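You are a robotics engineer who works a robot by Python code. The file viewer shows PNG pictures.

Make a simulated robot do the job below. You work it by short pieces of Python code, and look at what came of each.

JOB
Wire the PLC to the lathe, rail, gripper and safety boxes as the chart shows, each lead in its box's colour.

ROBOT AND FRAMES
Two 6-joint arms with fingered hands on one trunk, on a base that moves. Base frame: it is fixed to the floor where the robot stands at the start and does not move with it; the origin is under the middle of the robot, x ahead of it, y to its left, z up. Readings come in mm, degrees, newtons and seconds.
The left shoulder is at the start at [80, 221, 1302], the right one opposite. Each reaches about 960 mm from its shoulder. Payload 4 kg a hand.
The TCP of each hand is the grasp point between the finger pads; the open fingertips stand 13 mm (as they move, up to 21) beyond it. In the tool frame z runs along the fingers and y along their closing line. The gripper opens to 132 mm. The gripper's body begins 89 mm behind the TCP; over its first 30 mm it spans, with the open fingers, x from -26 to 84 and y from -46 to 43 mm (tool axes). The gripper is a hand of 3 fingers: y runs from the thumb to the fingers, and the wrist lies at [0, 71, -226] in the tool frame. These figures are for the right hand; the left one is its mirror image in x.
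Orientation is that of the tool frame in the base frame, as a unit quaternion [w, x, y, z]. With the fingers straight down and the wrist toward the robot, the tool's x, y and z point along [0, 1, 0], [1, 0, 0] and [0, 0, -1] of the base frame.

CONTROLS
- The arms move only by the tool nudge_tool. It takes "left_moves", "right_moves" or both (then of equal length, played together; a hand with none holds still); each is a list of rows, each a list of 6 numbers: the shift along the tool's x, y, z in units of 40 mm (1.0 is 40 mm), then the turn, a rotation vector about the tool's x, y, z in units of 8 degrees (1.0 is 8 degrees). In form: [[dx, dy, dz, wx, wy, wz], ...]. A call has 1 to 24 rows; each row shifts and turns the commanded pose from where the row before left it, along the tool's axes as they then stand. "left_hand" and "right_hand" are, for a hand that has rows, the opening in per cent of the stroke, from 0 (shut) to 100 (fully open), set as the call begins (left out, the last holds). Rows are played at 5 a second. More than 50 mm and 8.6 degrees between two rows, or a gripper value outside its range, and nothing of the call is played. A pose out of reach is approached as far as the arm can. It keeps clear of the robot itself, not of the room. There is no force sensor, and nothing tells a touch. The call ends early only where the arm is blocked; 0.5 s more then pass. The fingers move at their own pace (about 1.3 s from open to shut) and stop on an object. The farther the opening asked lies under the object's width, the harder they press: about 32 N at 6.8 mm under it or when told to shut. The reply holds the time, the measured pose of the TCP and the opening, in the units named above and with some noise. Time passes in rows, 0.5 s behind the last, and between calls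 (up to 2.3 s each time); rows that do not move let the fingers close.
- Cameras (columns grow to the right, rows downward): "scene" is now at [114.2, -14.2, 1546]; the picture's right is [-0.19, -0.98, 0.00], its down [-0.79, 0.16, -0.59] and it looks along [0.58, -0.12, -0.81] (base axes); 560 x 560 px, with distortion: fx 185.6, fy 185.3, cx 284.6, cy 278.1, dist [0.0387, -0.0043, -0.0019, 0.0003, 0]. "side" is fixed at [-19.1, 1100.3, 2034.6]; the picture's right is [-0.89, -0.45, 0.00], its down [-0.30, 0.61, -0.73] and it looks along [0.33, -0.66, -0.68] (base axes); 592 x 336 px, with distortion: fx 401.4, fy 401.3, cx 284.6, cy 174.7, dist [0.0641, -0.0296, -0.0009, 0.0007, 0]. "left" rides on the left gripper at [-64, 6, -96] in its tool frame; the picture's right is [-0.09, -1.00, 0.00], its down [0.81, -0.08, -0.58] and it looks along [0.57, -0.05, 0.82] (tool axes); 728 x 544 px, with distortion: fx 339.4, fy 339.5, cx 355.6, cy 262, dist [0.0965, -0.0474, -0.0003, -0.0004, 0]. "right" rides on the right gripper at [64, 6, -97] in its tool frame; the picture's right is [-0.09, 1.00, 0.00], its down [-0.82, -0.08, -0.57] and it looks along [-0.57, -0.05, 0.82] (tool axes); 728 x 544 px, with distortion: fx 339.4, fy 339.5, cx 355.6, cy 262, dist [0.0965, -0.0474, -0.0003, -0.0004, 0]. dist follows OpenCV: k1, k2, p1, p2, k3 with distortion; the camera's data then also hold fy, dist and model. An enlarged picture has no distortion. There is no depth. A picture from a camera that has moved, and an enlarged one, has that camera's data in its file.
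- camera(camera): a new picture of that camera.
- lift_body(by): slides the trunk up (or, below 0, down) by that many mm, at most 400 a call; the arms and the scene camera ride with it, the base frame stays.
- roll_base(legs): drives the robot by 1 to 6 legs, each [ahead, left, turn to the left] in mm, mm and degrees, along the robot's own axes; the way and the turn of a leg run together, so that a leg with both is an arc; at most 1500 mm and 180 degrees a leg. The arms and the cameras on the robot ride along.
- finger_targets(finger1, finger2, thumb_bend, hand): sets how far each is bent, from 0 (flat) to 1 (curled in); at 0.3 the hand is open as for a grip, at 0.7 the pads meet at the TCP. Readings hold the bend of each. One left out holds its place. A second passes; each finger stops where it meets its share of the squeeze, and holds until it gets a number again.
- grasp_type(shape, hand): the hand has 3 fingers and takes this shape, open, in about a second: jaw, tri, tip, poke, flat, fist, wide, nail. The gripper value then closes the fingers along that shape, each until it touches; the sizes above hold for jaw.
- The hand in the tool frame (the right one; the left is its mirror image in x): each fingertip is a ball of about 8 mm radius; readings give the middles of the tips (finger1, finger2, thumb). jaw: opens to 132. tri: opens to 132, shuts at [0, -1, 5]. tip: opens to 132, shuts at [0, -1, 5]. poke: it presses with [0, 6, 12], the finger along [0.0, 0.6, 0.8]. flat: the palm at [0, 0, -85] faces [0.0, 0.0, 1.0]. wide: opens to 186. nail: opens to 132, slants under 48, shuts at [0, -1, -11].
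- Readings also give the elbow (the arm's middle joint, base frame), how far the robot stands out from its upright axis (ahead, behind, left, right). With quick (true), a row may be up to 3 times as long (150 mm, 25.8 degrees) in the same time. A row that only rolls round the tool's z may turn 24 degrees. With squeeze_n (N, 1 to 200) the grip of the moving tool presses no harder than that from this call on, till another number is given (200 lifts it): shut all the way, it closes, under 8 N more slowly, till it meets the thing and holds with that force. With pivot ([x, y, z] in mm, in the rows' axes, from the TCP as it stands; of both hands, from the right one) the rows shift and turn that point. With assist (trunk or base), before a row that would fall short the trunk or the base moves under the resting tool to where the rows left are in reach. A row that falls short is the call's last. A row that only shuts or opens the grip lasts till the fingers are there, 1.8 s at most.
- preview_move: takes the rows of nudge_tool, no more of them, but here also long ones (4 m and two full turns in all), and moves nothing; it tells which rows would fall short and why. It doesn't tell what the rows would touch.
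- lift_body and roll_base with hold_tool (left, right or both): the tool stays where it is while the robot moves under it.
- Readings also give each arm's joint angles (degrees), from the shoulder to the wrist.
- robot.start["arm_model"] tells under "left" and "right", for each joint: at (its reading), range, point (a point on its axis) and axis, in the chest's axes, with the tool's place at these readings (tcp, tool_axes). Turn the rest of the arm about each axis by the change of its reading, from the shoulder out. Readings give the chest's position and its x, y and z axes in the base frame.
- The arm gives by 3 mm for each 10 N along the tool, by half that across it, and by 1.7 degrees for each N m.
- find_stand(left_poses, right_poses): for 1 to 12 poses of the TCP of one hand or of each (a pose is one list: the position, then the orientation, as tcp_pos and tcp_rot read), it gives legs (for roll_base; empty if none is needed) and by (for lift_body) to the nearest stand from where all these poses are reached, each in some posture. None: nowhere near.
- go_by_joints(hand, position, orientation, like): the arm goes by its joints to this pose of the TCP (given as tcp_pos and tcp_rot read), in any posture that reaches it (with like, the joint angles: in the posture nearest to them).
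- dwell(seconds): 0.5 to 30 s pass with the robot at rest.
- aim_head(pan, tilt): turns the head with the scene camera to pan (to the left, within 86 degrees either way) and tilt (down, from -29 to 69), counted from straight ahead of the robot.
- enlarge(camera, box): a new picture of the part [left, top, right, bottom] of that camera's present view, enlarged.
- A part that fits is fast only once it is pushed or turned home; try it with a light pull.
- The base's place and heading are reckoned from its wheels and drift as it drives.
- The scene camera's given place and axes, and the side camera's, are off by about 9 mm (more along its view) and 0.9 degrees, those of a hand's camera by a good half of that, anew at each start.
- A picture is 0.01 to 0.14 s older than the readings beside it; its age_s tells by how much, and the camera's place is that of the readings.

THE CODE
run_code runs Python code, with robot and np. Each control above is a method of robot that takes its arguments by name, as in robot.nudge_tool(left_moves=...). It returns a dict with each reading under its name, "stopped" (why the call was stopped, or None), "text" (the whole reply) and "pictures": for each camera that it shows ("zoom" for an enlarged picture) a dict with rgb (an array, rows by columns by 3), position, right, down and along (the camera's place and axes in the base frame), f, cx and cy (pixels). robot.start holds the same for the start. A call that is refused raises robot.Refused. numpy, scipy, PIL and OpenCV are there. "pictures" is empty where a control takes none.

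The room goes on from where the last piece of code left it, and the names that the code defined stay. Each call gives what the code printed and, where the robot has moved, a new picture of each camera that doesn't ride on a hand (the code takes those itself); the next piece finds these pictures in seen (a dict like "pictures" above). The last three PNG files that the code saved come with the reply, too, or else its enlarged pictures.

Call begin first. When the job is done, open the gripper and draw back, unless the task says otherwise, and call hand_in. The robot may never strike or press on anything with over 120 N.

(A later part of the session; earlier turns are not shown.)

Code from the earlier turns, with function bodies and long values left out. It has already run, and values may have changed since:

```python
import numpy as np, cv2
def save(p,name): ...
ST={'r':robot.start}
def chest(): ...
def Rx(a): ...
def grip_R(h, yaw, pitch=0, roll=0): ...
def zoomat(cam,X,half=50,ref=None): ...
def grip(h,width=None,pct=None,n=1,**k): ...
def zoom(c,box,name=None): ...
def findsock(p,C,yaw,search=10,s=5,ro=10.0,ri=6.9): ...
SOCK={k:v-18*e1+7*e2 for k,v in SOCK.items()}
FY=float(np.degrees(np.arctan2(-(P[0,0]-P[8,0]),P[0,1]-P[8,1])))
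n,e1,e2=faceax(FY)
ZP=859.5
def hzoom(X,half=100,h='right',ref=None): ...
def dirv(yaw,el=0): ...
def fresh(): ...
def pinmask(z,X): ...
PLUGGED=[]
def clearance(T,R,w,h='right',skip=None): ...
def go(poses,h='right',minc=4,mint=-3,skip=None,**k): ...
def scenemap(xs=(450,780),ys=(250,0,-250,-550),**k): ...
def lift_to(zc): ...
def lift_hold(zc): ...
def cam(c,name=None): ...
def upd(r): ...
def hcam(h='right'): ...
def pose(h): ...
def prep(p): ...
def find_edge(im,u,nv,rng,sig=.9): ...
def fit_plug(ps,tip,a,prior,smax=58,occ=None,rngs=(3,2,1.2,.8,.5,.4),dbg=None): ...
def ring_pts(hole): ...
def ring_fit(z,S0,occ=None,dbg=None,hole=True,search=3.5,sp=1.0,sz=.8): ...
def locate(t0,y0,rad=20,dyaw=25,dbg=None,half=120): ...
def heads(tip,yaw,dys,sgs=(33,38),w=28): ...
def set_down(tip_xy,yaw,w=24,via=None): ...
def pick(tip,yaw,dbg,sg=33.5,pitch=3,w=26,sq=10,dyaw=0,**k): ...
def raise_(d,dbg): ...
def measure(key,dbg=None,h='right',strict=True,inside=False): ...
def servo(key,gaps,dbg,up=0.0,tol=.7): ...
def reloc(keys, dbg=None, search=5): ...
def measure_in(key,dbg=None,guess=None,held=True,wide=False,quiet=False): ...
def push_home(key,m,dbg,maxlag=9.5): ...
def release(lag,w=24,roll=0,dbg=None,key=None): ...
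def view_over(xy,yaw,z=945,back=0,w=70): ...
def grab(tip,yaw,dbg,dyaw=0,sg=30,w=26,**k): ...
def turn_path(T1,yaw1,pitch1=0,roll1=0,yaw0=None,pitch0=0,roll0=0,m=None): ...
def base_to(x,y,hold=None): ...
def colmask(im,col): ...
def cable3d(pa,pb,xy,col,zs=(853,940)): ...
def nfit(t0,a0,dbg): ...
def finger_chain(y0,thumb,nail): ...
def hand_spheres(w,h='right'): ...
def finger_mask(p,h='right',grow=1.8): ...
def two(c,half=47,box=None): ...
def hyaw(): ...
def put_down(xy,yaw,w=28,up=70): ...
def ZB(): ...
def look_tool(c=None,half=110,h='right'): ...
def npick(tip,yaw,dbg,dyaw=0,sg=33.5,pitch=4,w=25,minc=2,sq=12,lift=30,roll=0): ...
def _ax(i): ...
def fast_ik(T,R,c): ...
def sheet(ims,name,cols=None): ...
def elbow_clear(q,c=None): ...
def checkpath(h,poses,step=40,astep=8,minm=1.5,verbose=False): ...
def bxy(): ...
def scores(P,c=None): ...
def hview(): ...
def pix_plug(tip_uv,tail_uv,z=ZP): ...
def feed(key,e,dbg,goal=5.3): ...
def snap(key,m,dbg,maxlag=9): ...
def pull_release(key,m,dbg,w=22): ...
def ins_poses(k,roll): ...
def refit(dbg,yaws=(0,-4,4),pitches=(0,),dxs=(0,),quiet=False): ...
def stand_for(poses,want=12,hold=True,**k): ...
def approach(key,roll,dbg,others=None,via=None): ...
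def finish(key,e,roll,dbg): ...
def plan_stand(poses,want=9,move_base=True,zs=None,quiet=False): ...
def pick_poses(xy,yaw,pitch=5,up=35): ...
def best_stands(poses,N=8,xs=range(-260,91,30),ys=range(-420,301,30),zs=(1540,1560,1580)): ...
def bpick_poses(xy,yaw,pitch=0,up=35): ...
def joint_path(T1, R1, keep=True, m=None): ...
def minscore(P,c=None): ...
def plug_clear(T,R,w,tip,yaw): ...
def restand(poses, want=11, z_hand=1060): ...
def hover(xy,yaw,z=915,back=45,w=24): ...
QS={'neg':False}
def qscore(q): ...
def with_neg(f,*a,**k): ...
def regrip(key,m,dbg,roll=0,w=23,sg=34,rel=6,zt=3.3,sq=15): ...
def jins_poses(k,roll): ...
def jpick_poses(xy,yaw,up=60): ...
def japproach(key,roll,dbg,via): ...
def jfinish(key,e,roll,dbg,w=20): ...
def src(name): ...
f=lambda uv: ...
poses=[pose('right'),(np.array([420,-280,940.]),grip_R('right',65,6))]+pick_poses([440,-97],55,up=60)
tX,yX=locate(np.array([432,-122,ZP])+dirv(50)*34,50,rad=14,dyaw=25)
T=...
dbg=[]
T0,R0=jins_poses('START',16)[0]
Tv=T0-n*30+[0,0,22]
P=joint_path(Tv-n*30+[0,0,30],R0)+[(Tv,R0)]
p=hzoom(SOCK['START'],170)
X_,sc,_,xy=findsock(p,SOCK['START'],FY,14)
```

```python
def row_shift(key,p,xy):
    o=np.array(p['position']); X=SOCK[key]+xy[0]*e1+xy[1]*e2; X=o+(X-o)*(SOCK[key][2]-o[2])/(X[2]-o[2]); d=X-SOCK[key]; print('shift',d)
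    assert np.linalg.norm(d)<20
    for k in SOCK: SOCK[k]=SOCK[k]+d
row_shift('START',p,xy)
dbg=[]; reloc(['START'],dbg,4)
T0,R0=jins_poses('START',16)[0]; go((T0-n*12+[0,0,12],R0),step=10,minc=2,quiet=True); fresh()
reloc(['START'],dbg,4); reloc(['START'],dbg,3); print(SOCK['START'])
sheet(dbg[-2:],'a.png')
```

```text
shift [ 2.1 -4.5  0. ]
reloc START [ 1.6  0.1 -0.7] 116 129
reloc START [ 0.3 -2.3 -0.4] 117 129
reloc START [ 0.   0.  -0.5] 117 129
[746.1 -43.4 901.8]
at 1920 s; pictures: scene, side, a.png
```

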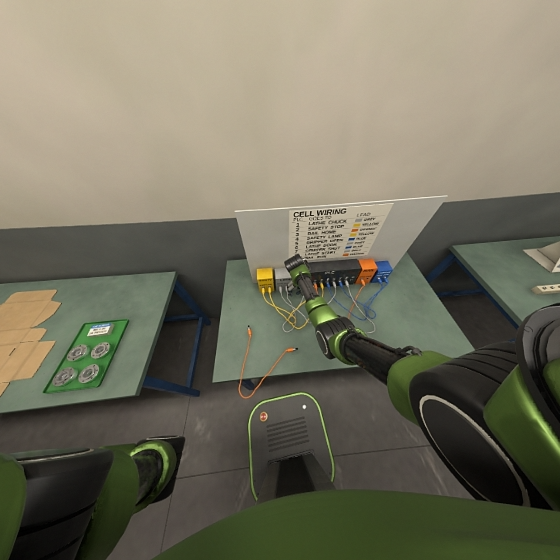

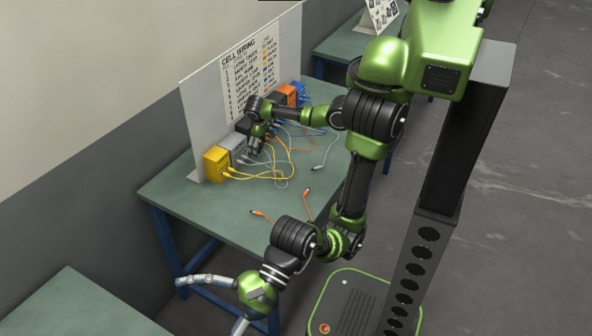

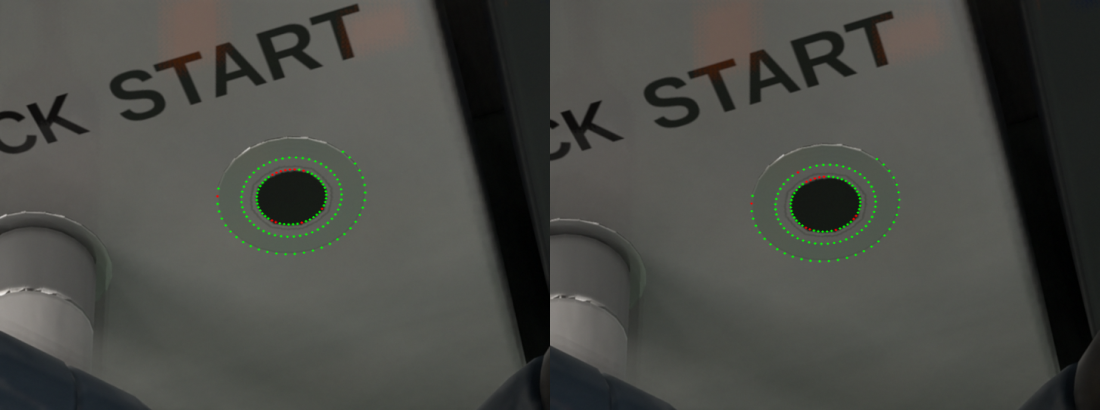

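```python
T,R=pose('right'); go((T-n*70+[0,0,45],R),step=20,quiet=True)
hover(tX[:2]+[2,-6],yX,z=925)
t,y=locate(tX+[2,-6,0],yX,rad=14,dyaw=10); save(hview(),'a.png')
# planned carry
via=[(np.array([480,-105,935.]),grip_R('right',35,3,5)),(np.array([570,-55,955.]),grip_R('right',8,2,12))]
print(minscore(via), np.linalg.norm(np.array([680,-38,902])-(SOCK['8']-n*57)))
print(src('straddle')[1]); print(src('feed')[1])
```

```text
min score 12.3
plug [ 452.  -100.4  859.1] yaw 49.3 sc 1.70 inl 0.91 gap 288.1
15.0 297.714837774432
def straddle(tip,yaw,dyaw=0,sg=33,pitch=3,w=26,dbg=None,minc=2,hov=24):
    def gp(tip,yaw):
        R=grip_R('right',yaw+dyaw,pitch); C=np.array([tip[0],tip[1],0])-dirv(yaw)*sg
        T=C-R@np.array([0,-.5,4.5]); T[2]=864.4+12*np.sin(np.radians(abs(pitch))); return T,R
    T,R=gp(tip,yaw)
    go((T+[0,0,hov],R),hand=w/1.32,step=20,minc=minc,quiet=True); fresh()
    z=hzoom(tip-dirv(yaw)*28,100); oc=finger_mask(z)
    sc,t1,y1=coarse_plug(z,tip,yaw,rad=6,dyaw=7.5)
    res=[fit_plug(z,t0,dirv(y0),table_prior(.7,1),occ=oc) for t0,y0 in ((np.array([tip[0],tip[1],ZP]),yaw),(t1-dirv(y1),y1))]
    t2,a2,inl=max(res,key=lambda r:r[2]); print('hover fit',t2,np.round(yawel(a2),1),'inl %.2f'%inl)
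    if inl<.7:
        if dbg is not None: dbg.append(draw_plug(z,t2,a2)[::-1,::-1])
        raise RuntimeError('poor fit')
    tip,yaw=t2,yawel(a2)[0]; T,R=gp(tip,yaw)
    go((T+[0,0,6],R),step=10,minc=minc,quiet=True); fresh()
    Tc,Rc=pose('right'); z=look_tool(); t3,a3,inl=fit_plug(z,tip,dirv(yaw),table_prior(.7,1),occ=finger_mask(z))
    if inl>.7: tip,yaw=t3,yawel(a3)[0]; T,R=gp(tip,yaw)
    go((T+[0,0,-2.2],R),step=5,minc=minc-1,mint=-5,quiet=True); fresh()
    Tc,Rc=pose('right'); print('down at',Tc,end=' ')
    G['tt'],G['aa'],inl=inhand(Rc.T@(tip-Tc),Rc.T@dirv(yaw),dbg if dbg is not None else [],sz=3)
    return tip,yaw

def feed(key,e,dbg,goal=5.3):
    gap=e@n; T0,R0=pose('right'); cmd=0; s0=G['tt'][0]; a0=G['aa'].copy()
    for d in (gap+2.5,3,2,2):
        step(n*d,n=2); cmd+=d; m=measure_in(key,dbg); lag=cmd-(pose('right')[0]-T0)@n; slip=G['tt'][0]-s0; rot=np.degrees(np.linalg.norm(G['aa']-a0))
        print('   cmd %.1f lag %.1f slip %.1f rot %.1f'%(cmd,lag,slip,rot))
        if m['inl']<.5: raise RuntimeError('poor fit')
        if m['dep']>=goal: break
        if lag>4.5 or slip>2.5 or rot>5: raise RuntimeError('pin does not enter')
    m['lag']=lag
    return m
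at 1926 s; pictures: scene, side, a.png
```

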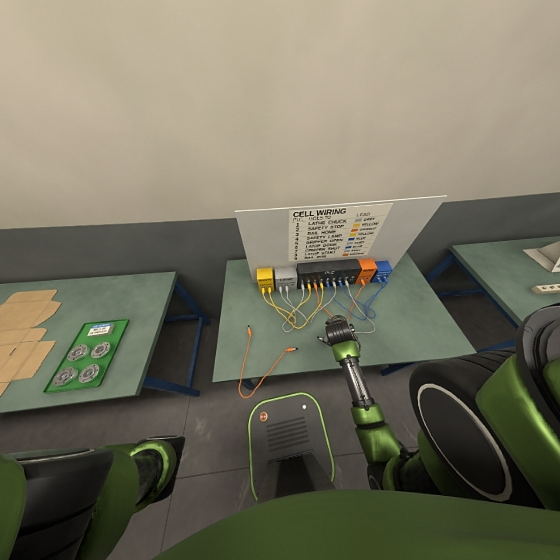

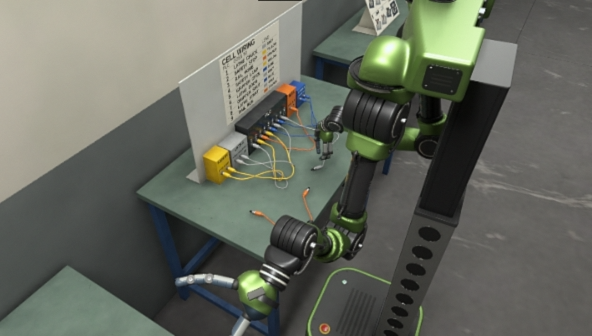

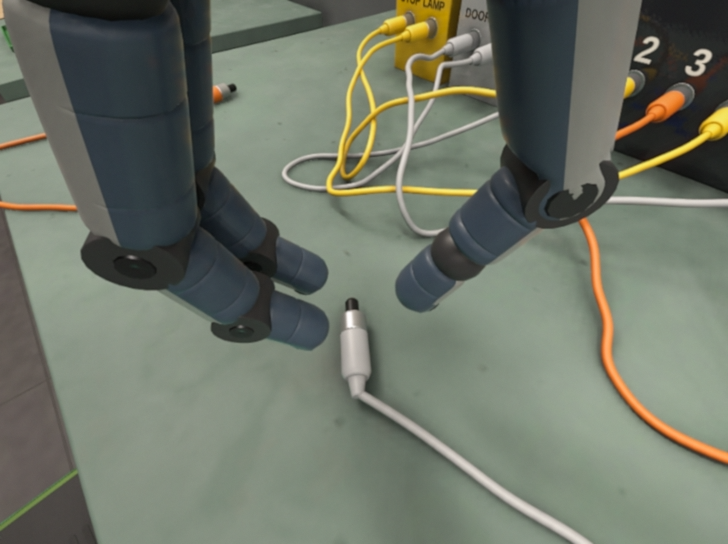

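```python
dbg=[]
via=[(np.array([470,-110,945.]),grip_R('right',38,4,4)),(np.array([560,-65,975.]),grip_R('right',10,4,12))]
print(minscore(via))
try:
    grab(t,y,dbg,sg=33.5,w=24)
    e=japproach('START',16,dbg,via)
finally: sheet(dbg[-4:],'a.png',2)
```

```text
14.6
hover fit [452.  -99.1 859.5] [49.2 -0.3] inl 0.94
down at [ 430.  -126.1  863.7] in hand: tip [-33.4  -0.8   6.1] axis at x=0 [-0.7  6. ] yaw -0.2 pitch 0.2 inl 0.98
right w 10.4 bend [0.67, 0.67, 0.66] tips [[12.4, 11.8, 6.3], [-11.8, 11.8, 5.8], [0.5, -17.6, 3.9]]
in hand: tip [-32.7  -0.7   5.8] axis at x=0 [-0.6  5.9] yaw -0.1 pitch -0.3 inl 0.99
w 12.7
in hand: tip [-32.9  -0.8   6.1] axis [-0.7  6.5] yaw -0.1 pitch -0.6 inl 0.96 w 12.3
START gap 14.8 right -2.4 up -0.3 | yaw -0.2 el 0.1 | tip [-32.9  -0.8   6.2] cz 6.5 inl 0.93 ring 104/129 jump 1.0 w 12.3
START gap 8.9 right 0.4 up -1.2 | yaw -0.2 el 0.1 | tip [-33.   -0.7   6.3] cz 6.5 inl 0.96 ring 87/109 jump 0.7 w 12.3
START gap 2.5 right -0.2 up -0.4 | yaw -0.1 el -0.2 | tip [-33.   -0.7   6.4] cz 6.5 inl 0.93 ring 71/90 jump 1.1 w 12.3
at 1942 s; pictures: scene, side, a.png
```

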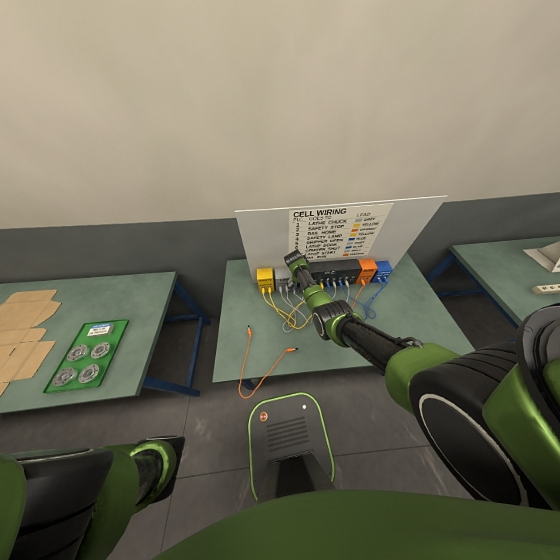

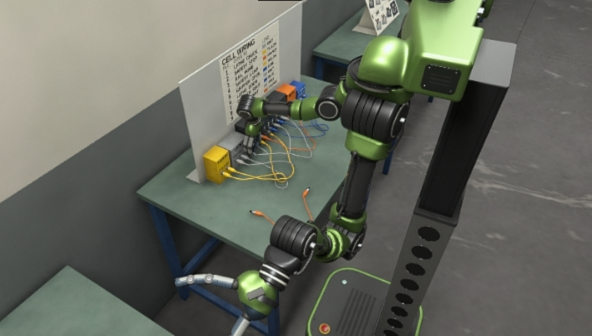

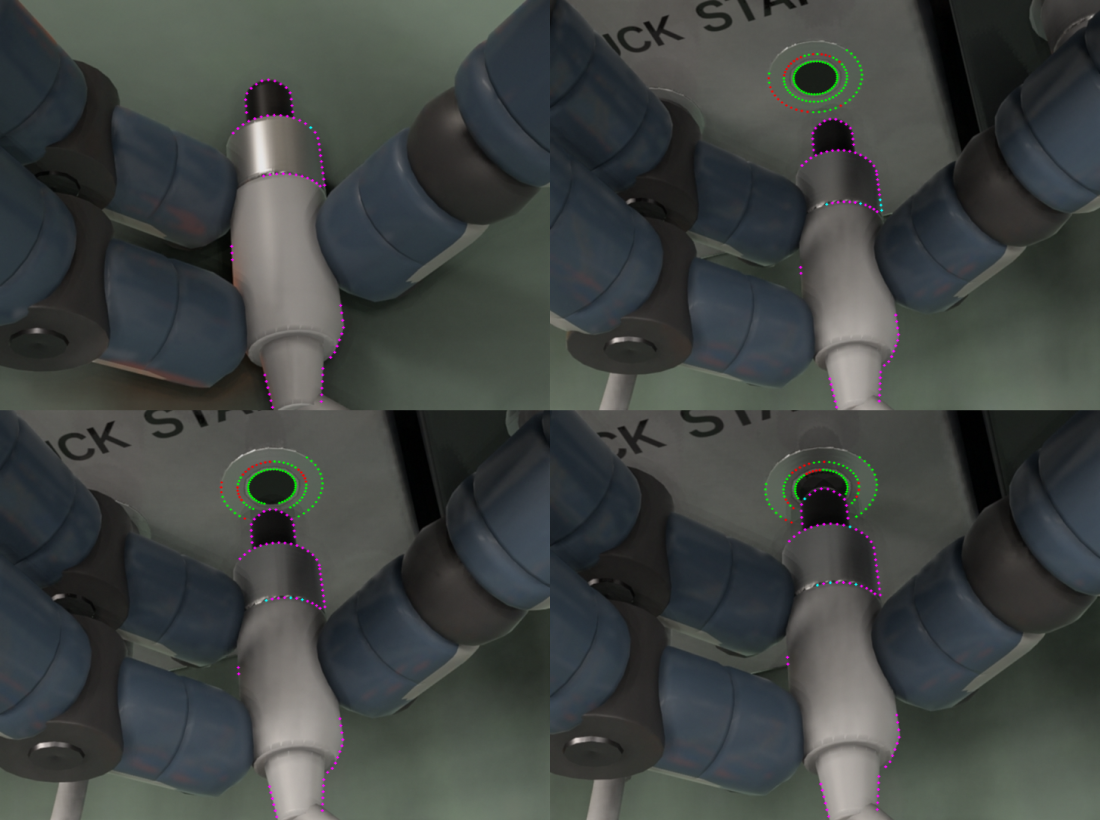

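```python
dbg=[]
try:
    m=jfinish('START',e,16,dbg,w=20.5); print(m)
finally:
    sheet(dbg[-4:],'a.png',2)
```

```text
START depth 1.8 yaw 0.3 el -1.3 | tip [-33.4  -0.7   7.1] cy -0.7 cz 6.5 inl 0.89 ring 47 | tcp-face 31.6 w 12.3 roll 16.2 pitch -0.4 yaw -0.1
   cmd 5.0 lag 2.2 slip -0.4 rot 1.1
START depth 5.0 yaw -0.9 el -1.0 | tip [-32.6  -1.4   6.5] cy -0.8 cz 6.3 inl 0.86 ring 26 | tcp-face 27.5 w 12.3 roll 16.2 pitch -0.4 yaw -0.1
   cmd 8.0 lag 1.0 slip 0.4 rot 1.1
START depth 5.6 yaw -0.3 el 0.1 | tip [-32.3  -0.8   5.8] cy -0.7 cz 6.2 inl 0.84 ring 24 | tcp-face 26.7 w 12.3 roll 16.1 pitch -0.7 yaw -0.1
   cmd 10.0 lag 1.9 slip 0.7 rot 0.7
right w 21.2 bend [0.64, 0.65, 0.64] tips [[11.8, 16.8, 5.5], [-11.1, 16.8, 5.4], [-0.1, -18.5, 3.6]]
START depth 5.7 yaw 0.2 el -0.8 | tip [-30.7  -0.9   6.5] cy -0.9 cz 6.2 inl 0.89 ring 32 | tcp-face 25.0 w 21.9 roll 16.2 pitch -0.3 yaw -0.0
START depth 5.4 yaw -0.2 el 0.3 | tip [-35.6  -1.1   6.3] cy -1.0 cz 3.4 inl 0.89 ring 23 | tcp-face 30.7 w 22.0 roll 16.0 pitch 5.0 yaw -0.1
right w 13.7 bend [0.67, 0.67, 0.66] tips [[12.2, 13.4, 4.3], [-12.0, 12.6, 6.0], [-0.2, -13.1, 3.5]]
START depth 7.0 yaw -2.8 el 2.4 | tip [-37.7  -1.1   6. ] cy 0.2 cz 4.8 inl 0.81 ring 25 | tcp-face 31.1 w 13.8 roll 16.0 pitch 4.9 yaw -0.0
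START depth 7.0 yaw -2.6 el 2.1 | tip [-37.7  -1.    6.1] cy 0.2 cz 4.6 inl 0.77 ring 25 | tcp-face 31.1 w 13.8 roll 16.0 pitch 4.9 yaw -0.0
START depth 7.0 yaw -2.7 el 2.3 | tip [-37.7  -1.    6.1] cy 0.2 cz 4.8 inl 0.81 ring 25 | tcp-face 31.1 w 13.8 roll 16.0 pitch 4.9 yaw -0.0
START depth 7.4 yaw -0.4 el -0.2 | tip [-37.5  -0.9   6.5] cy 0.3 cz 4.6 inl 0.85 ring 17 | tcp-face 30.3 w 13.8 roll 16.2 pitch 2.9 yaw 1.4
START depth 7.7 yaw -0.6 el 0.6 | tip [-37.8  -0.9   6.7] cy 0.3 cz 5.4 inl 0.75 ring 18 | tcp-face 30.4 w 13.8 roll 16.2 pitch 2.8 yaw 1.4
   cmd 2.5 lag 2.1 slip -0.3
START depth 7.9 yaw -0.0 el 0.1 | tip [-37.2  -0.8   6.6] cy 0.1 cz 5.0 inl 0.74 ring 16 | tcp-face 29.6 w 13.0 roll 16.3 pitch 2.6 yaw 1.4
   cmd 5.0 lag 4.8 slip 0.2
START depth 10.2 yaw 0.0 el -0.2 | tip [-36.7  -0.8   6.1] cy 0.1 cz 4.3 inl 0.87 ring 11 | tcp-face 26.7 w 13.0 roll 16.1 pitch 2.6 yaw 1.4
   cmd 7.5 lag 3.6 slip 0.8
START depth 9.8 yaw 2.7 el 1.6 | tip [-35.9   2.2   5.1] cy 1.2 cz 4.0 inl 0.68 ring 13 | tcp-face 26.2 w 13.0 roll 16.1 pitch 2.6 yaw 1.4
   cmd 10.0 lag 4.9 slip 1.5
START depth 11.8 yaw 1.5 el -0.4 | tip [-35.8  -0.5   6.2] cy -0.5 cz 4.1 inl 0.83 ring 11 | tcp-face 24.3 w 13.0 roll 16.1 pitch 2.5 yaw 1.4
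   cmd 12.5 lag 7.2 slip 1.6
START depth 11.6 yaw 0.1 el -3.0 | tip [-34.9  -1.1   5.8] cy 0.1 cz 2.5 inl 0.88 ring 10 | tcp-face 23.6 w 12.9 roll 16.1 pitch 2.5 yaw 1.2
   cmd 14.0 lag 6.6 slip 2.5
{'dep': np.float64(11.584178602274132), 'tip': array([757.9, -43.2, 901.5]), 'a': array([ 1. , -0.1, -0.1]), 'S': array([746.4, -42.2, 902.1]), 'inl': 0.88, 'c': array([0. , 0.1, 2.5]), 'tf': np.float64(23.560428584703427), 'g': 10, 'lag': np.float64(6.5988454967237296), 'home': True}
at 1956 s; pictures: scene, side, a.png
```

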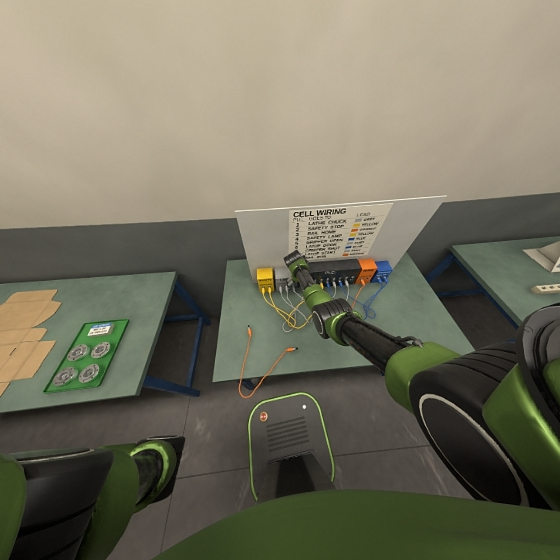

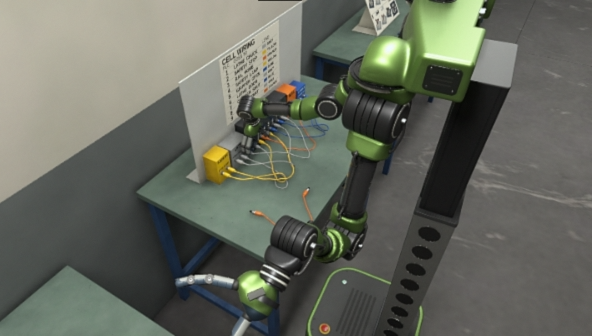

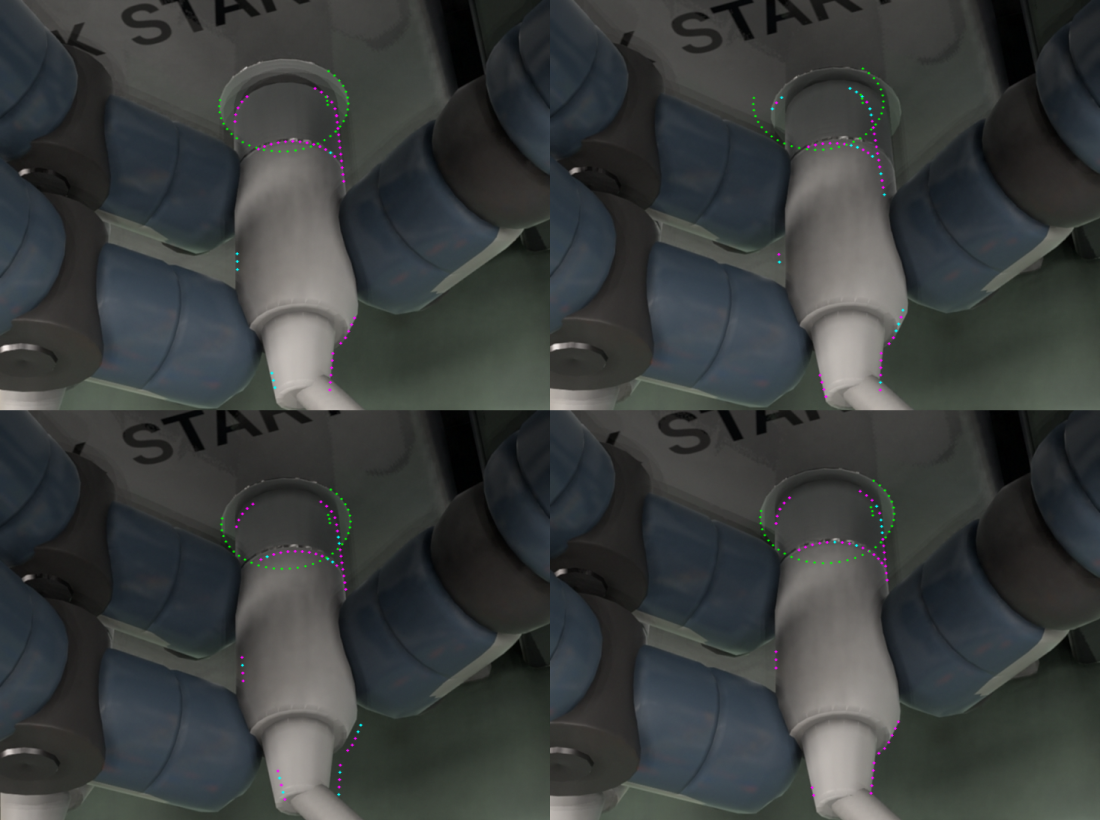

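```python
dbg=[]; m['lag']=min(m['lag'],5.5); pull_release('START',m,dbg,w=20.5)
ims=[hzoom(SOCK['START']-n*15,150)['rgb'][::-1,::-1]]
T,R=pose('right'); go((T-n*50+[0,-3,40],R),step=14,quiet=True)
ims.append(hzoom(SOCK['START']-n*15+[0,15,0],170)['rgb'][::-1,::-1])
sheet(dbg[:1]+ims,'a.png',2)
```

```text
START depth 11.2 yaw 0.2 el -4.1 | tip [-34.8  -1.5   5.9] cy -0.1 cz 1.7 inl 0.89 ring 10 | tcp-face 24.0 w 13.3 roll 16.1 pitch 3.0 yaw 1.4
   pull: hand back 0.4 of 7.5
START depth 10.5 yaw 1.9 el -6.3 | tip [-36.    1.1   6. ] cy 1.8 cz 0.2 inl 0.54 ring 11 | tcp-face 25.8 w 13.3 roll 16.2 pitch 2.7 yaw 1.3
right w 19.0 bend [0.64, 0.64, 0.64] tips [[12.3, 18.5, 6.0], [-12.1, 16.8, 6.1], [0.0, -18.6, 3.6]]
at 1964 s; pictures: scene, side, a.png
```

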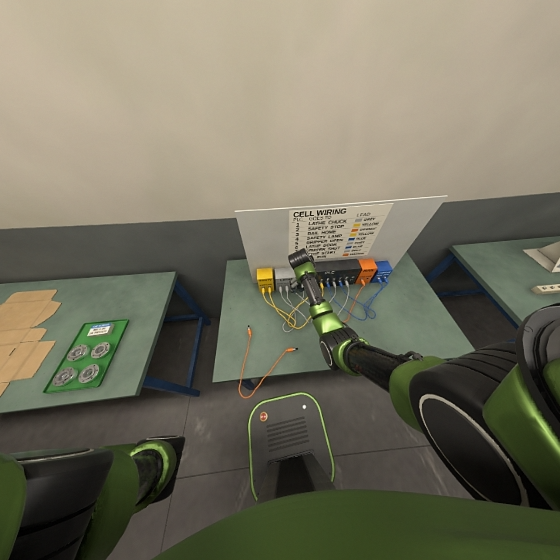

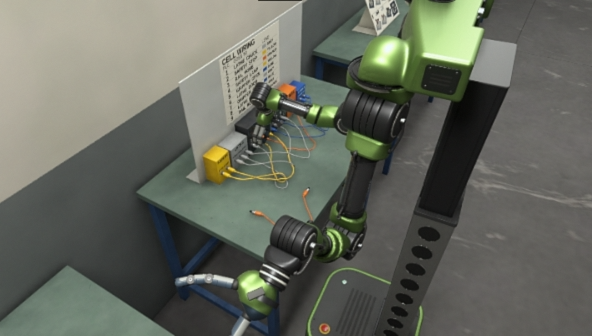

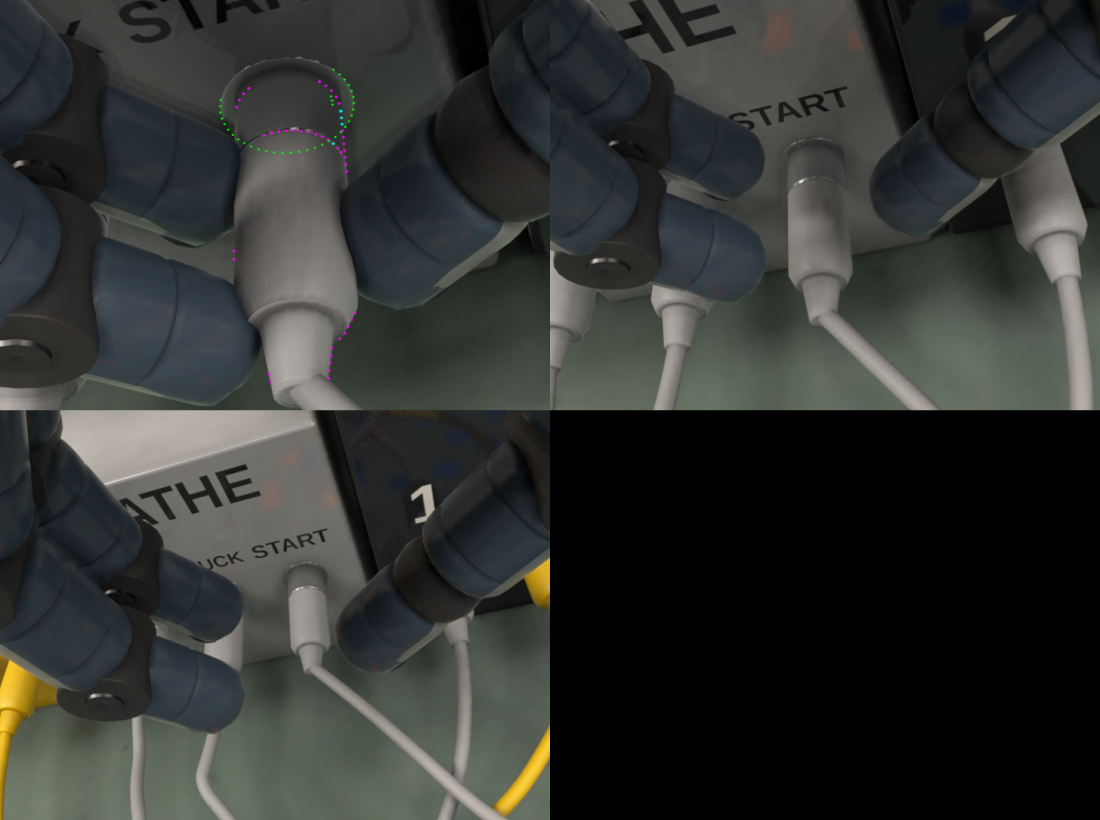

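```python
QS['neg']=False
P=joint_path(np.array([560,-230,1040.]),grip_R('right',0,18)); print(minscore(P)); go(P,step=30,astep=7,quiet=True)
upd(robot.grasp_type(shape='nail',hand='right')); grip('right',24); fresh()
pics=scenemap(xr=(240,900))
print(PLUGGED)
```

```text
14.6
right w 23.5 bend [0.68, 0.68, 0.48] tips [[12.3, 19.9, -11.4], [-12.6, 20.0, -11.2], [0.4, -19.9, -12.6]]
['1', 'CHUCK', 'STOP', '2', '3', 'HOME', 'OPEN', '4', 'LAMP', '5', '6', 'DOOR', '7', 'SHUT', '8', 'START']
at 1970 s; pictures: scene, side, map.png
```

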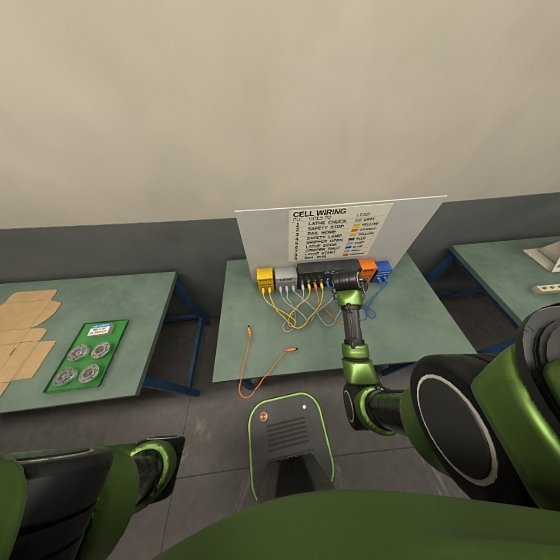

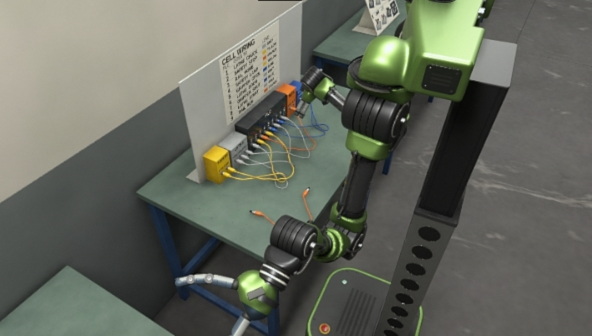

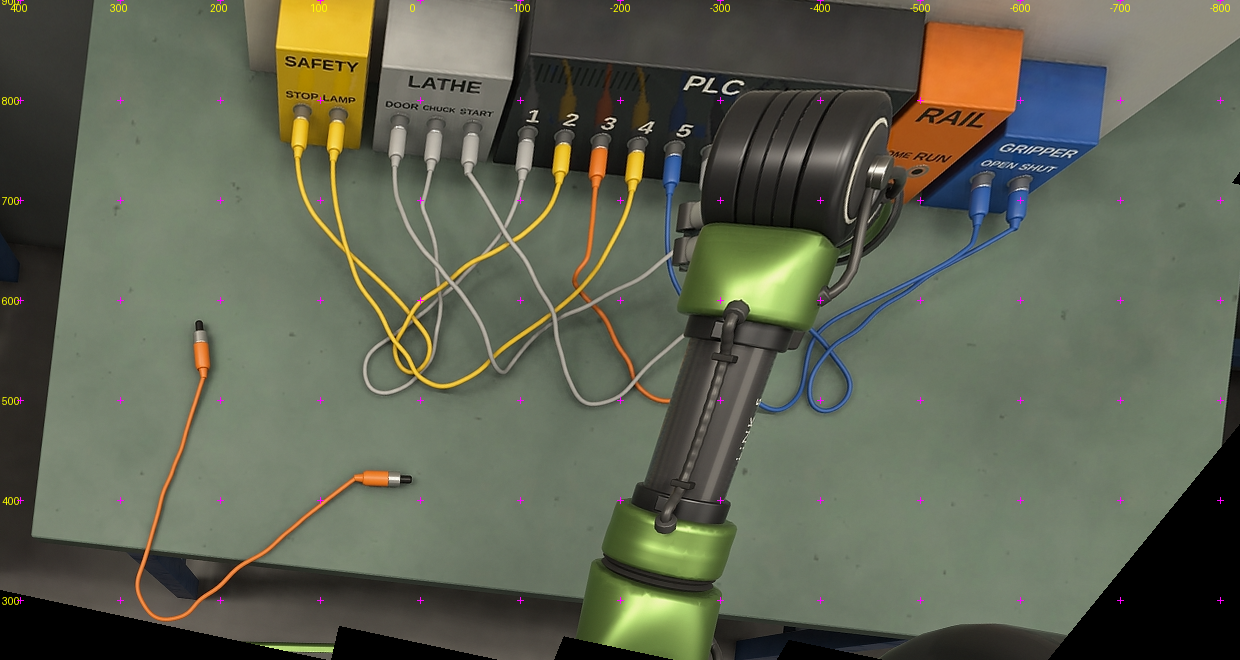

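```python
A2=np.array([421,8.])
poses=pick_poses(A2,-91,up=70)+[(np.array([400,-120,930.]),grip_R('right',-88,5))]
st=restand(poses,want=11); print(bxy(),chest()[0]); scores(poses)
hover(A2,-91); save(hview(),'a.png')
t,y=locate(np.array([A2[0],A2[1],ZP]),-91,rad=14,dyaw=12)
```

```text
stand [ -80.  390. 1580.   -2.]
Traceback (most recent call last):
  File "code278", line 3, in <module>
    st=restand(poses,want=11); print(bxy(),chest()[0]); scores(poses)
RuntimeError: no stand
at 1970 s; pictures: none, as the robot has not moved
```

```python
A1=np.array([580,221.]); QS['neg']=True
for bx in (-125,-100,-70):
    for cz in (1400,1440,1480,1520):
        c=np.array([bx+3,303,cz]); print(bx,cz,minscore(pick_poses(A1,4,up=70),c),end=' | ')
    c=np.array([bx+3,303,1578]); print('hoist',[(x,minscore([(np.array([x,170,1465.]),grip_R('right',5,57))],c)) for x in (475,500)])
```

```text
-125 1400 11.4 | -125 1440 8.1 | -125 1480 -99 | -125 1520 -99 | hoist [(475, np.float64(8.3)), (500, np.float64(10.5))]
-100 1400 8.5 | -100 1440 13.3 | -100 1480 7.3 | -100 1520 -99 | hoist [(475, np.float64(5.9)), (500, np.float64(8.3))]
-70 1400 5.4 | -70 1440 10.1 | -70 1480 13.7 | -70 1520 6.6 | hoist [(475, np.float64(3.0)), (500, np.float64(5.4))]
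at 1970 s; pictures: none, as the robot has not moved
```

```python
T,R=pose('right'); go((T+[0,40,40],grip_R('right',0,22)),step=25,quiet=True)
base_to(-100,300); lift_to(1445); fresh(); print(bxy(),pose('right')[0],chest()[0])
hover(A1,4); save(hview(),'a.png')
t,y=locate(np.array([A1[0],A1[1],ZP]),4,rad=14,dyaw=12)
```

```text
base [-101.0, 296.1, 0.3] None
[-101.   296.1] [ 400.3   -3.4 1002.1] [-100.9  298.9 1444.4]
min score 6.0
plug [574.9 221.8 858.5] yaw 6.1 sc 1.99 inl 0.89 gap 190.2
at 1979 s; pictures: scene, side, a.png
```

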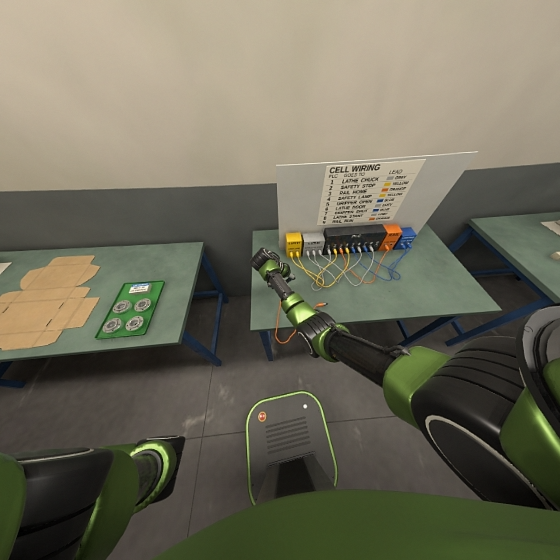

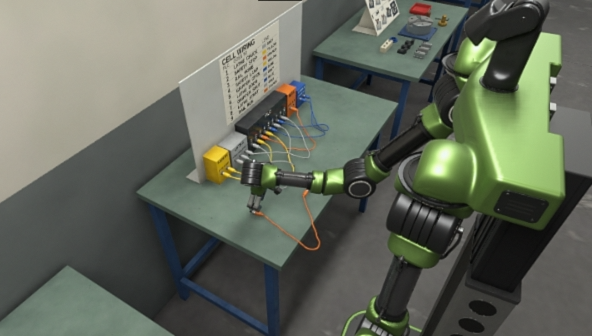

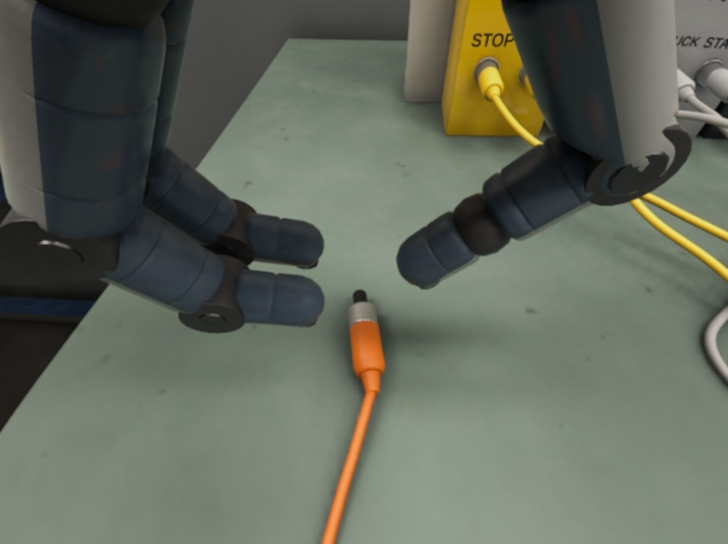

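```python
dbg=[]
npick(t,y,dbg,sg=34,pitch=4.5,sq=13,w=23)
P=[(np.array([530,200,930.]),grip_R('right',4,12)),(np.array([520,170,1030.]),grip_R('right',3,24))]
print(minscore(P)); go(P,step=22,astep=5,quiet=True); lift_to(1578); fresh(); print(pose('right')[0],ST['r']['right_grip_width'])
sheet(dbg[-1:]+[zoom('side',[190,90,390,270])],'a.png')
```

```text
in hand: tip [-33.7   0.6  -6.3] axis [-0.3 -9.2] yaw 1.5 pitch 4.9 inl 0.99 w 10.3
11.2
[ 517.6  170.  1166.7] 10.0
at 1992 s; pictures: scene, side, a.png
```

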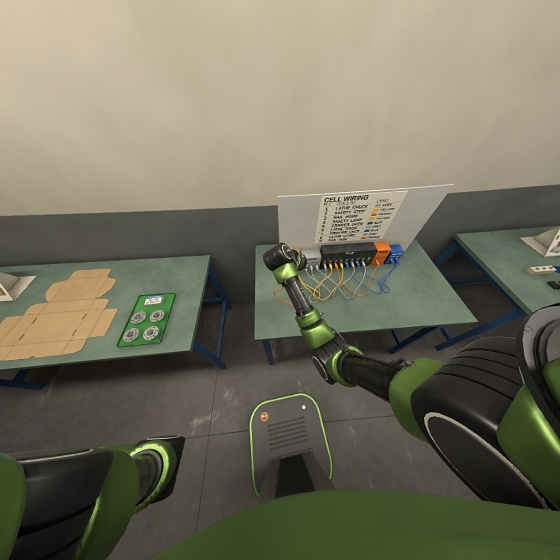

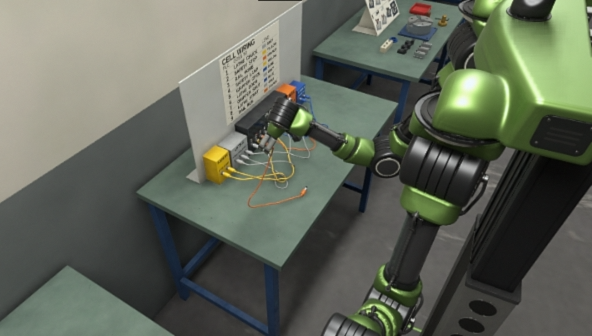

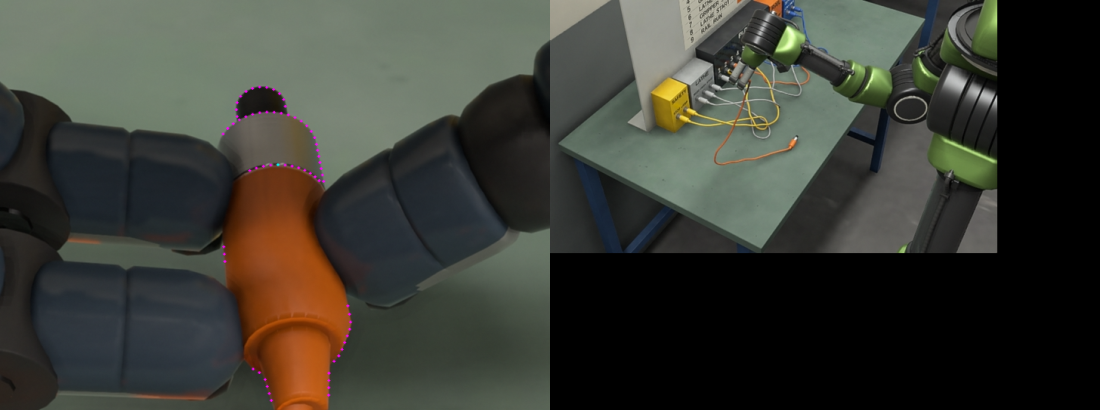

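```python
P=[(np.array([500,150,1320.]),grip_R('right',5,43)),(np.array([488,130,1470.]),grip_R('right',5,57))]
print(minscore(P)); go(P,step=16,astep=4,quiet=True); upd(robot.dwell(seconds=1)); print(pose('right')[0],ST['r']['right_grip_width'])
sheet(two([470,130,900],45,box=[190,50,400,250]),'a.png')
```

```text
6.1
[ 487.4  130.6 1470.3] 10.0
at 2000 s; pictures: scene, side, a.png
```

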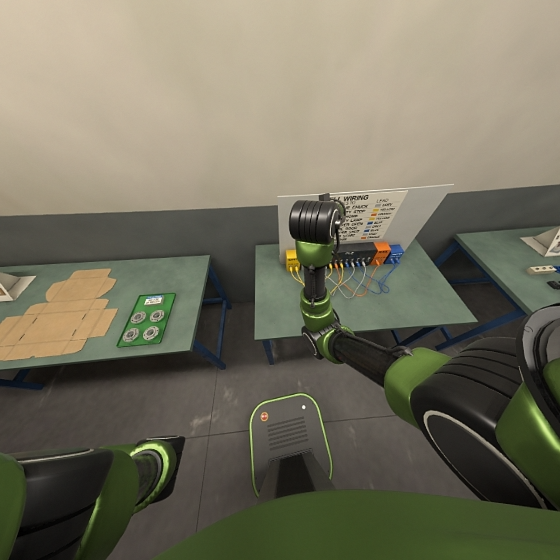

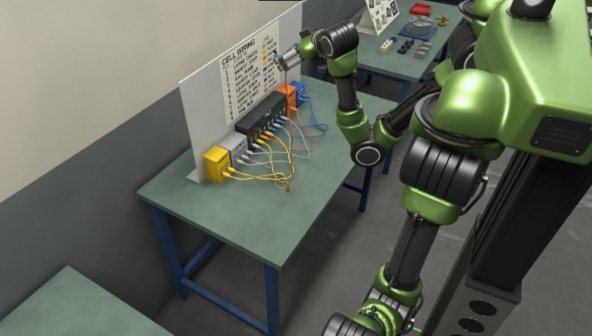

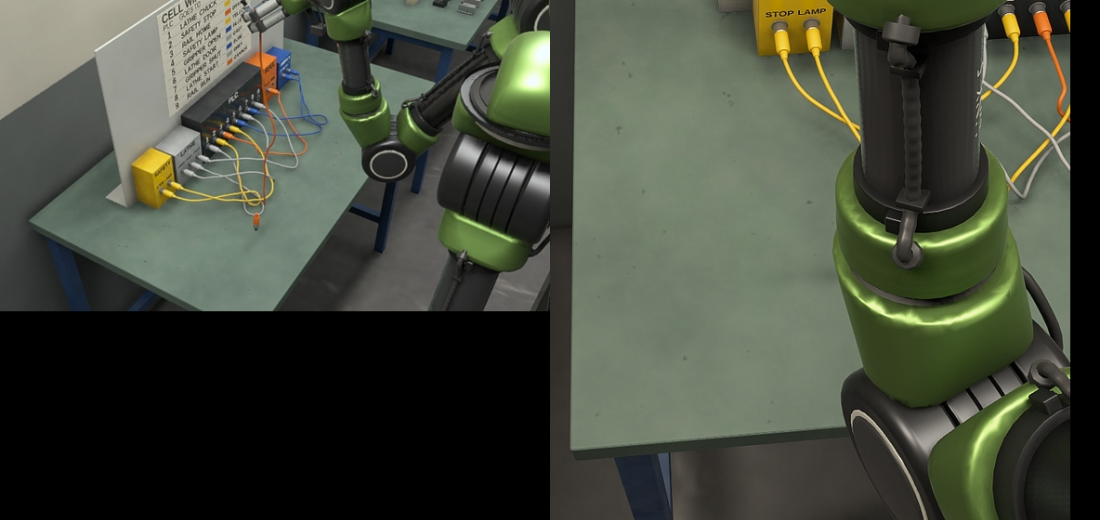

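```python
for xy,yw,key,rl in (([420,-230],100,'9',16),([420,-230],85,'9',16),([450,-580],-35,'RUN',19),([450,-580],-20,'RUN',19),([450,-580],-50,'RUN',19)):
    print(xy,yw,key,end=' '); plan_stand(jpick_poses(np.array(xy,float),yw)+jins_poses(key,rl),want=13)
base_to(-160,-20); upd(robot.dwell(seconds=3)); print(pose('right')[0],ST['r']['right_grip_width'])
sheet(two([440,-190,900],45),'a.png')
```

```text
[420, -230] 100 9 stand [  90.  -180.  1577.2   13.9]
[420, -230] 85 9 stand [  90.  -90. 1580.   13.]
[450, -580] -35 RUN stand [  90.     0.  1520.    13.1]
[450, -580] -20 RUN stand [  90.     0.  1520.    13.1]
[450, -580] -50 RUN stand [  90.     0.  1520.    13.1]
base [-164.9, -11.8, 0.6] None
[ 428.9 -179.3 1470.2] 10.0
at 2008 s; pictures: scene, side, a.png
```

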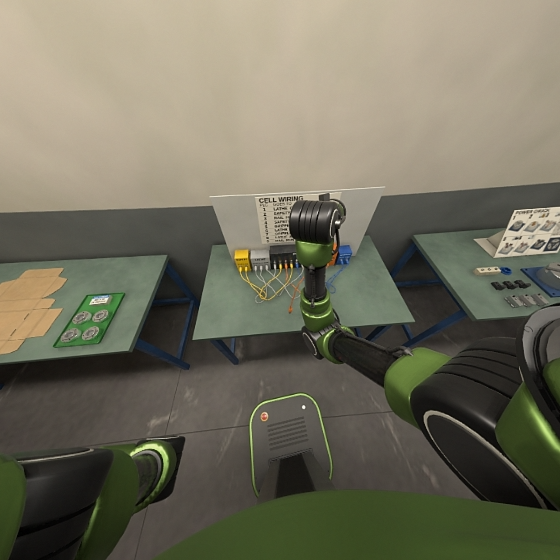

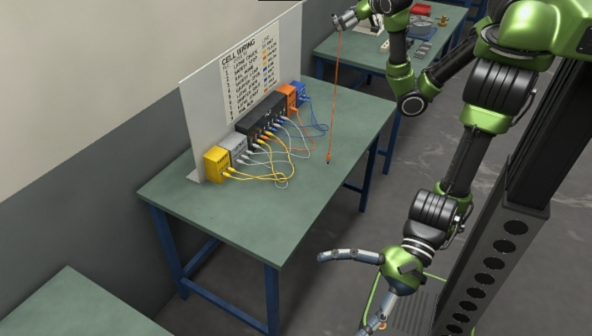

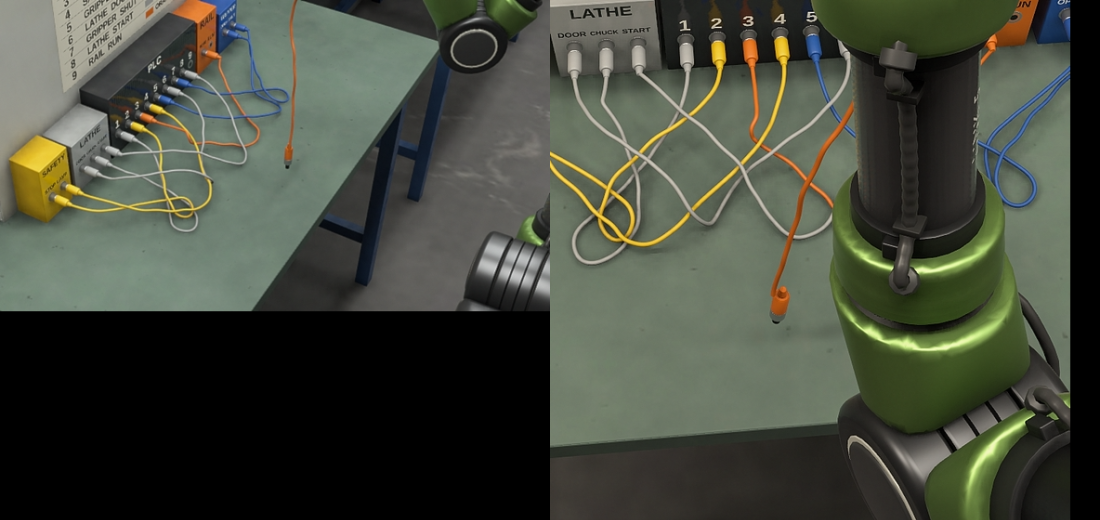

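```python
P=[(np.array([432,-185,1428.]),grip_R('right',3,54)),(np.array([430,-270,1388.]),grip_R('right',-3,50)),(np.array([425,-370,1338.]),grip_R('right',-8,45))]
print(minscore(P)); go(P,step=16,astep=4,quiet=True); print(pose('right')[0],ST['r']['right_grip_width'])
sheet(two([430,-230,880],45),'a.png')
```

```text
7.2
[ 425.2 -370.7 1337.7] 10.0
at 2014 s; pictures: scene, side, a.png
```

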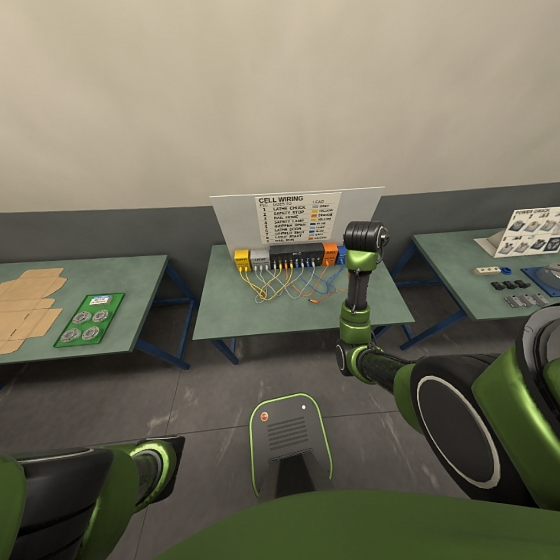

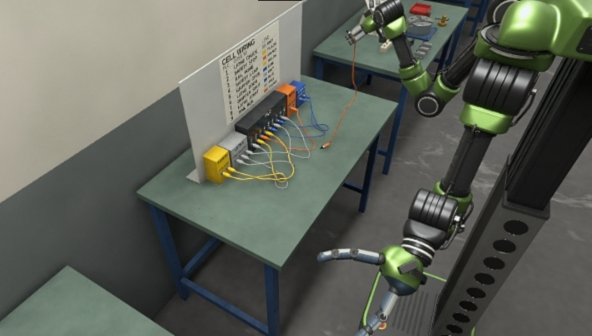

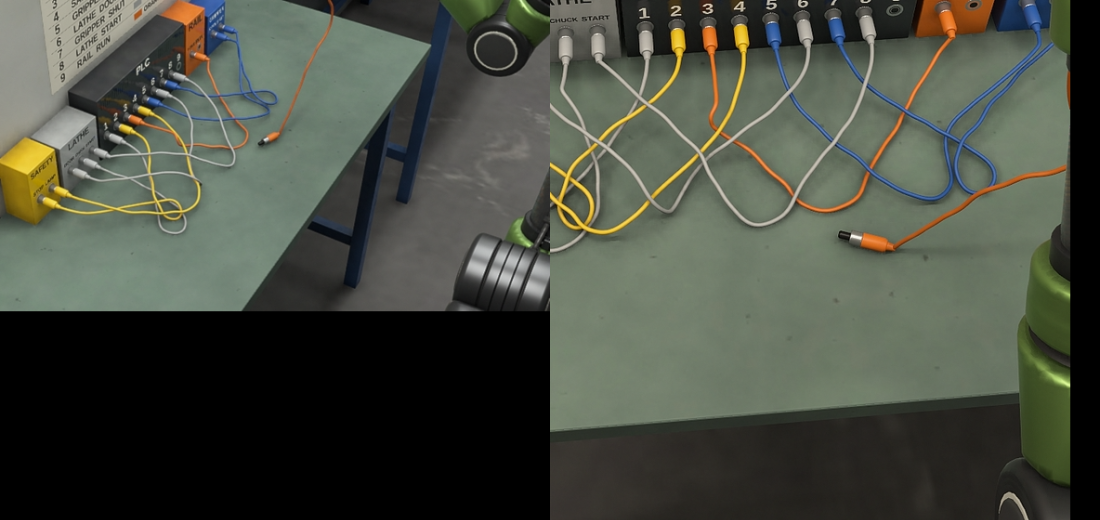

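```python
P=[(np.array([405,-520,1270.]),grip_R('right',-18,37)),(np.array([395,-620,1130.]),grip_R('right',-28,24)),(np.array([410,-660,1000.]),grip_R('right',-35,12))]
print(minscore(P)); go(P,step=22,astep=5,quiet=True); print(pose('right')[0],ST['r']['right_grip_width'])
poses=[pose('right')]+pick_poses([480,-650],-35,up=70)
stand_for(poses,want=10); print(bxy(),chest()[0])
sheet([zoomat('scene',[440,-480,870],55),zoom('side',[270,60,420,190])],'a.png')
```

```text
10.5
[ 410.2 -660.7  999.5] 10.1
stand [-165.   -12.3 1340.    10.3]
[-165.   -12.3] [-158.   -13.4 1342.8]
at 2027 s; pictures: scene, side, a.png
```

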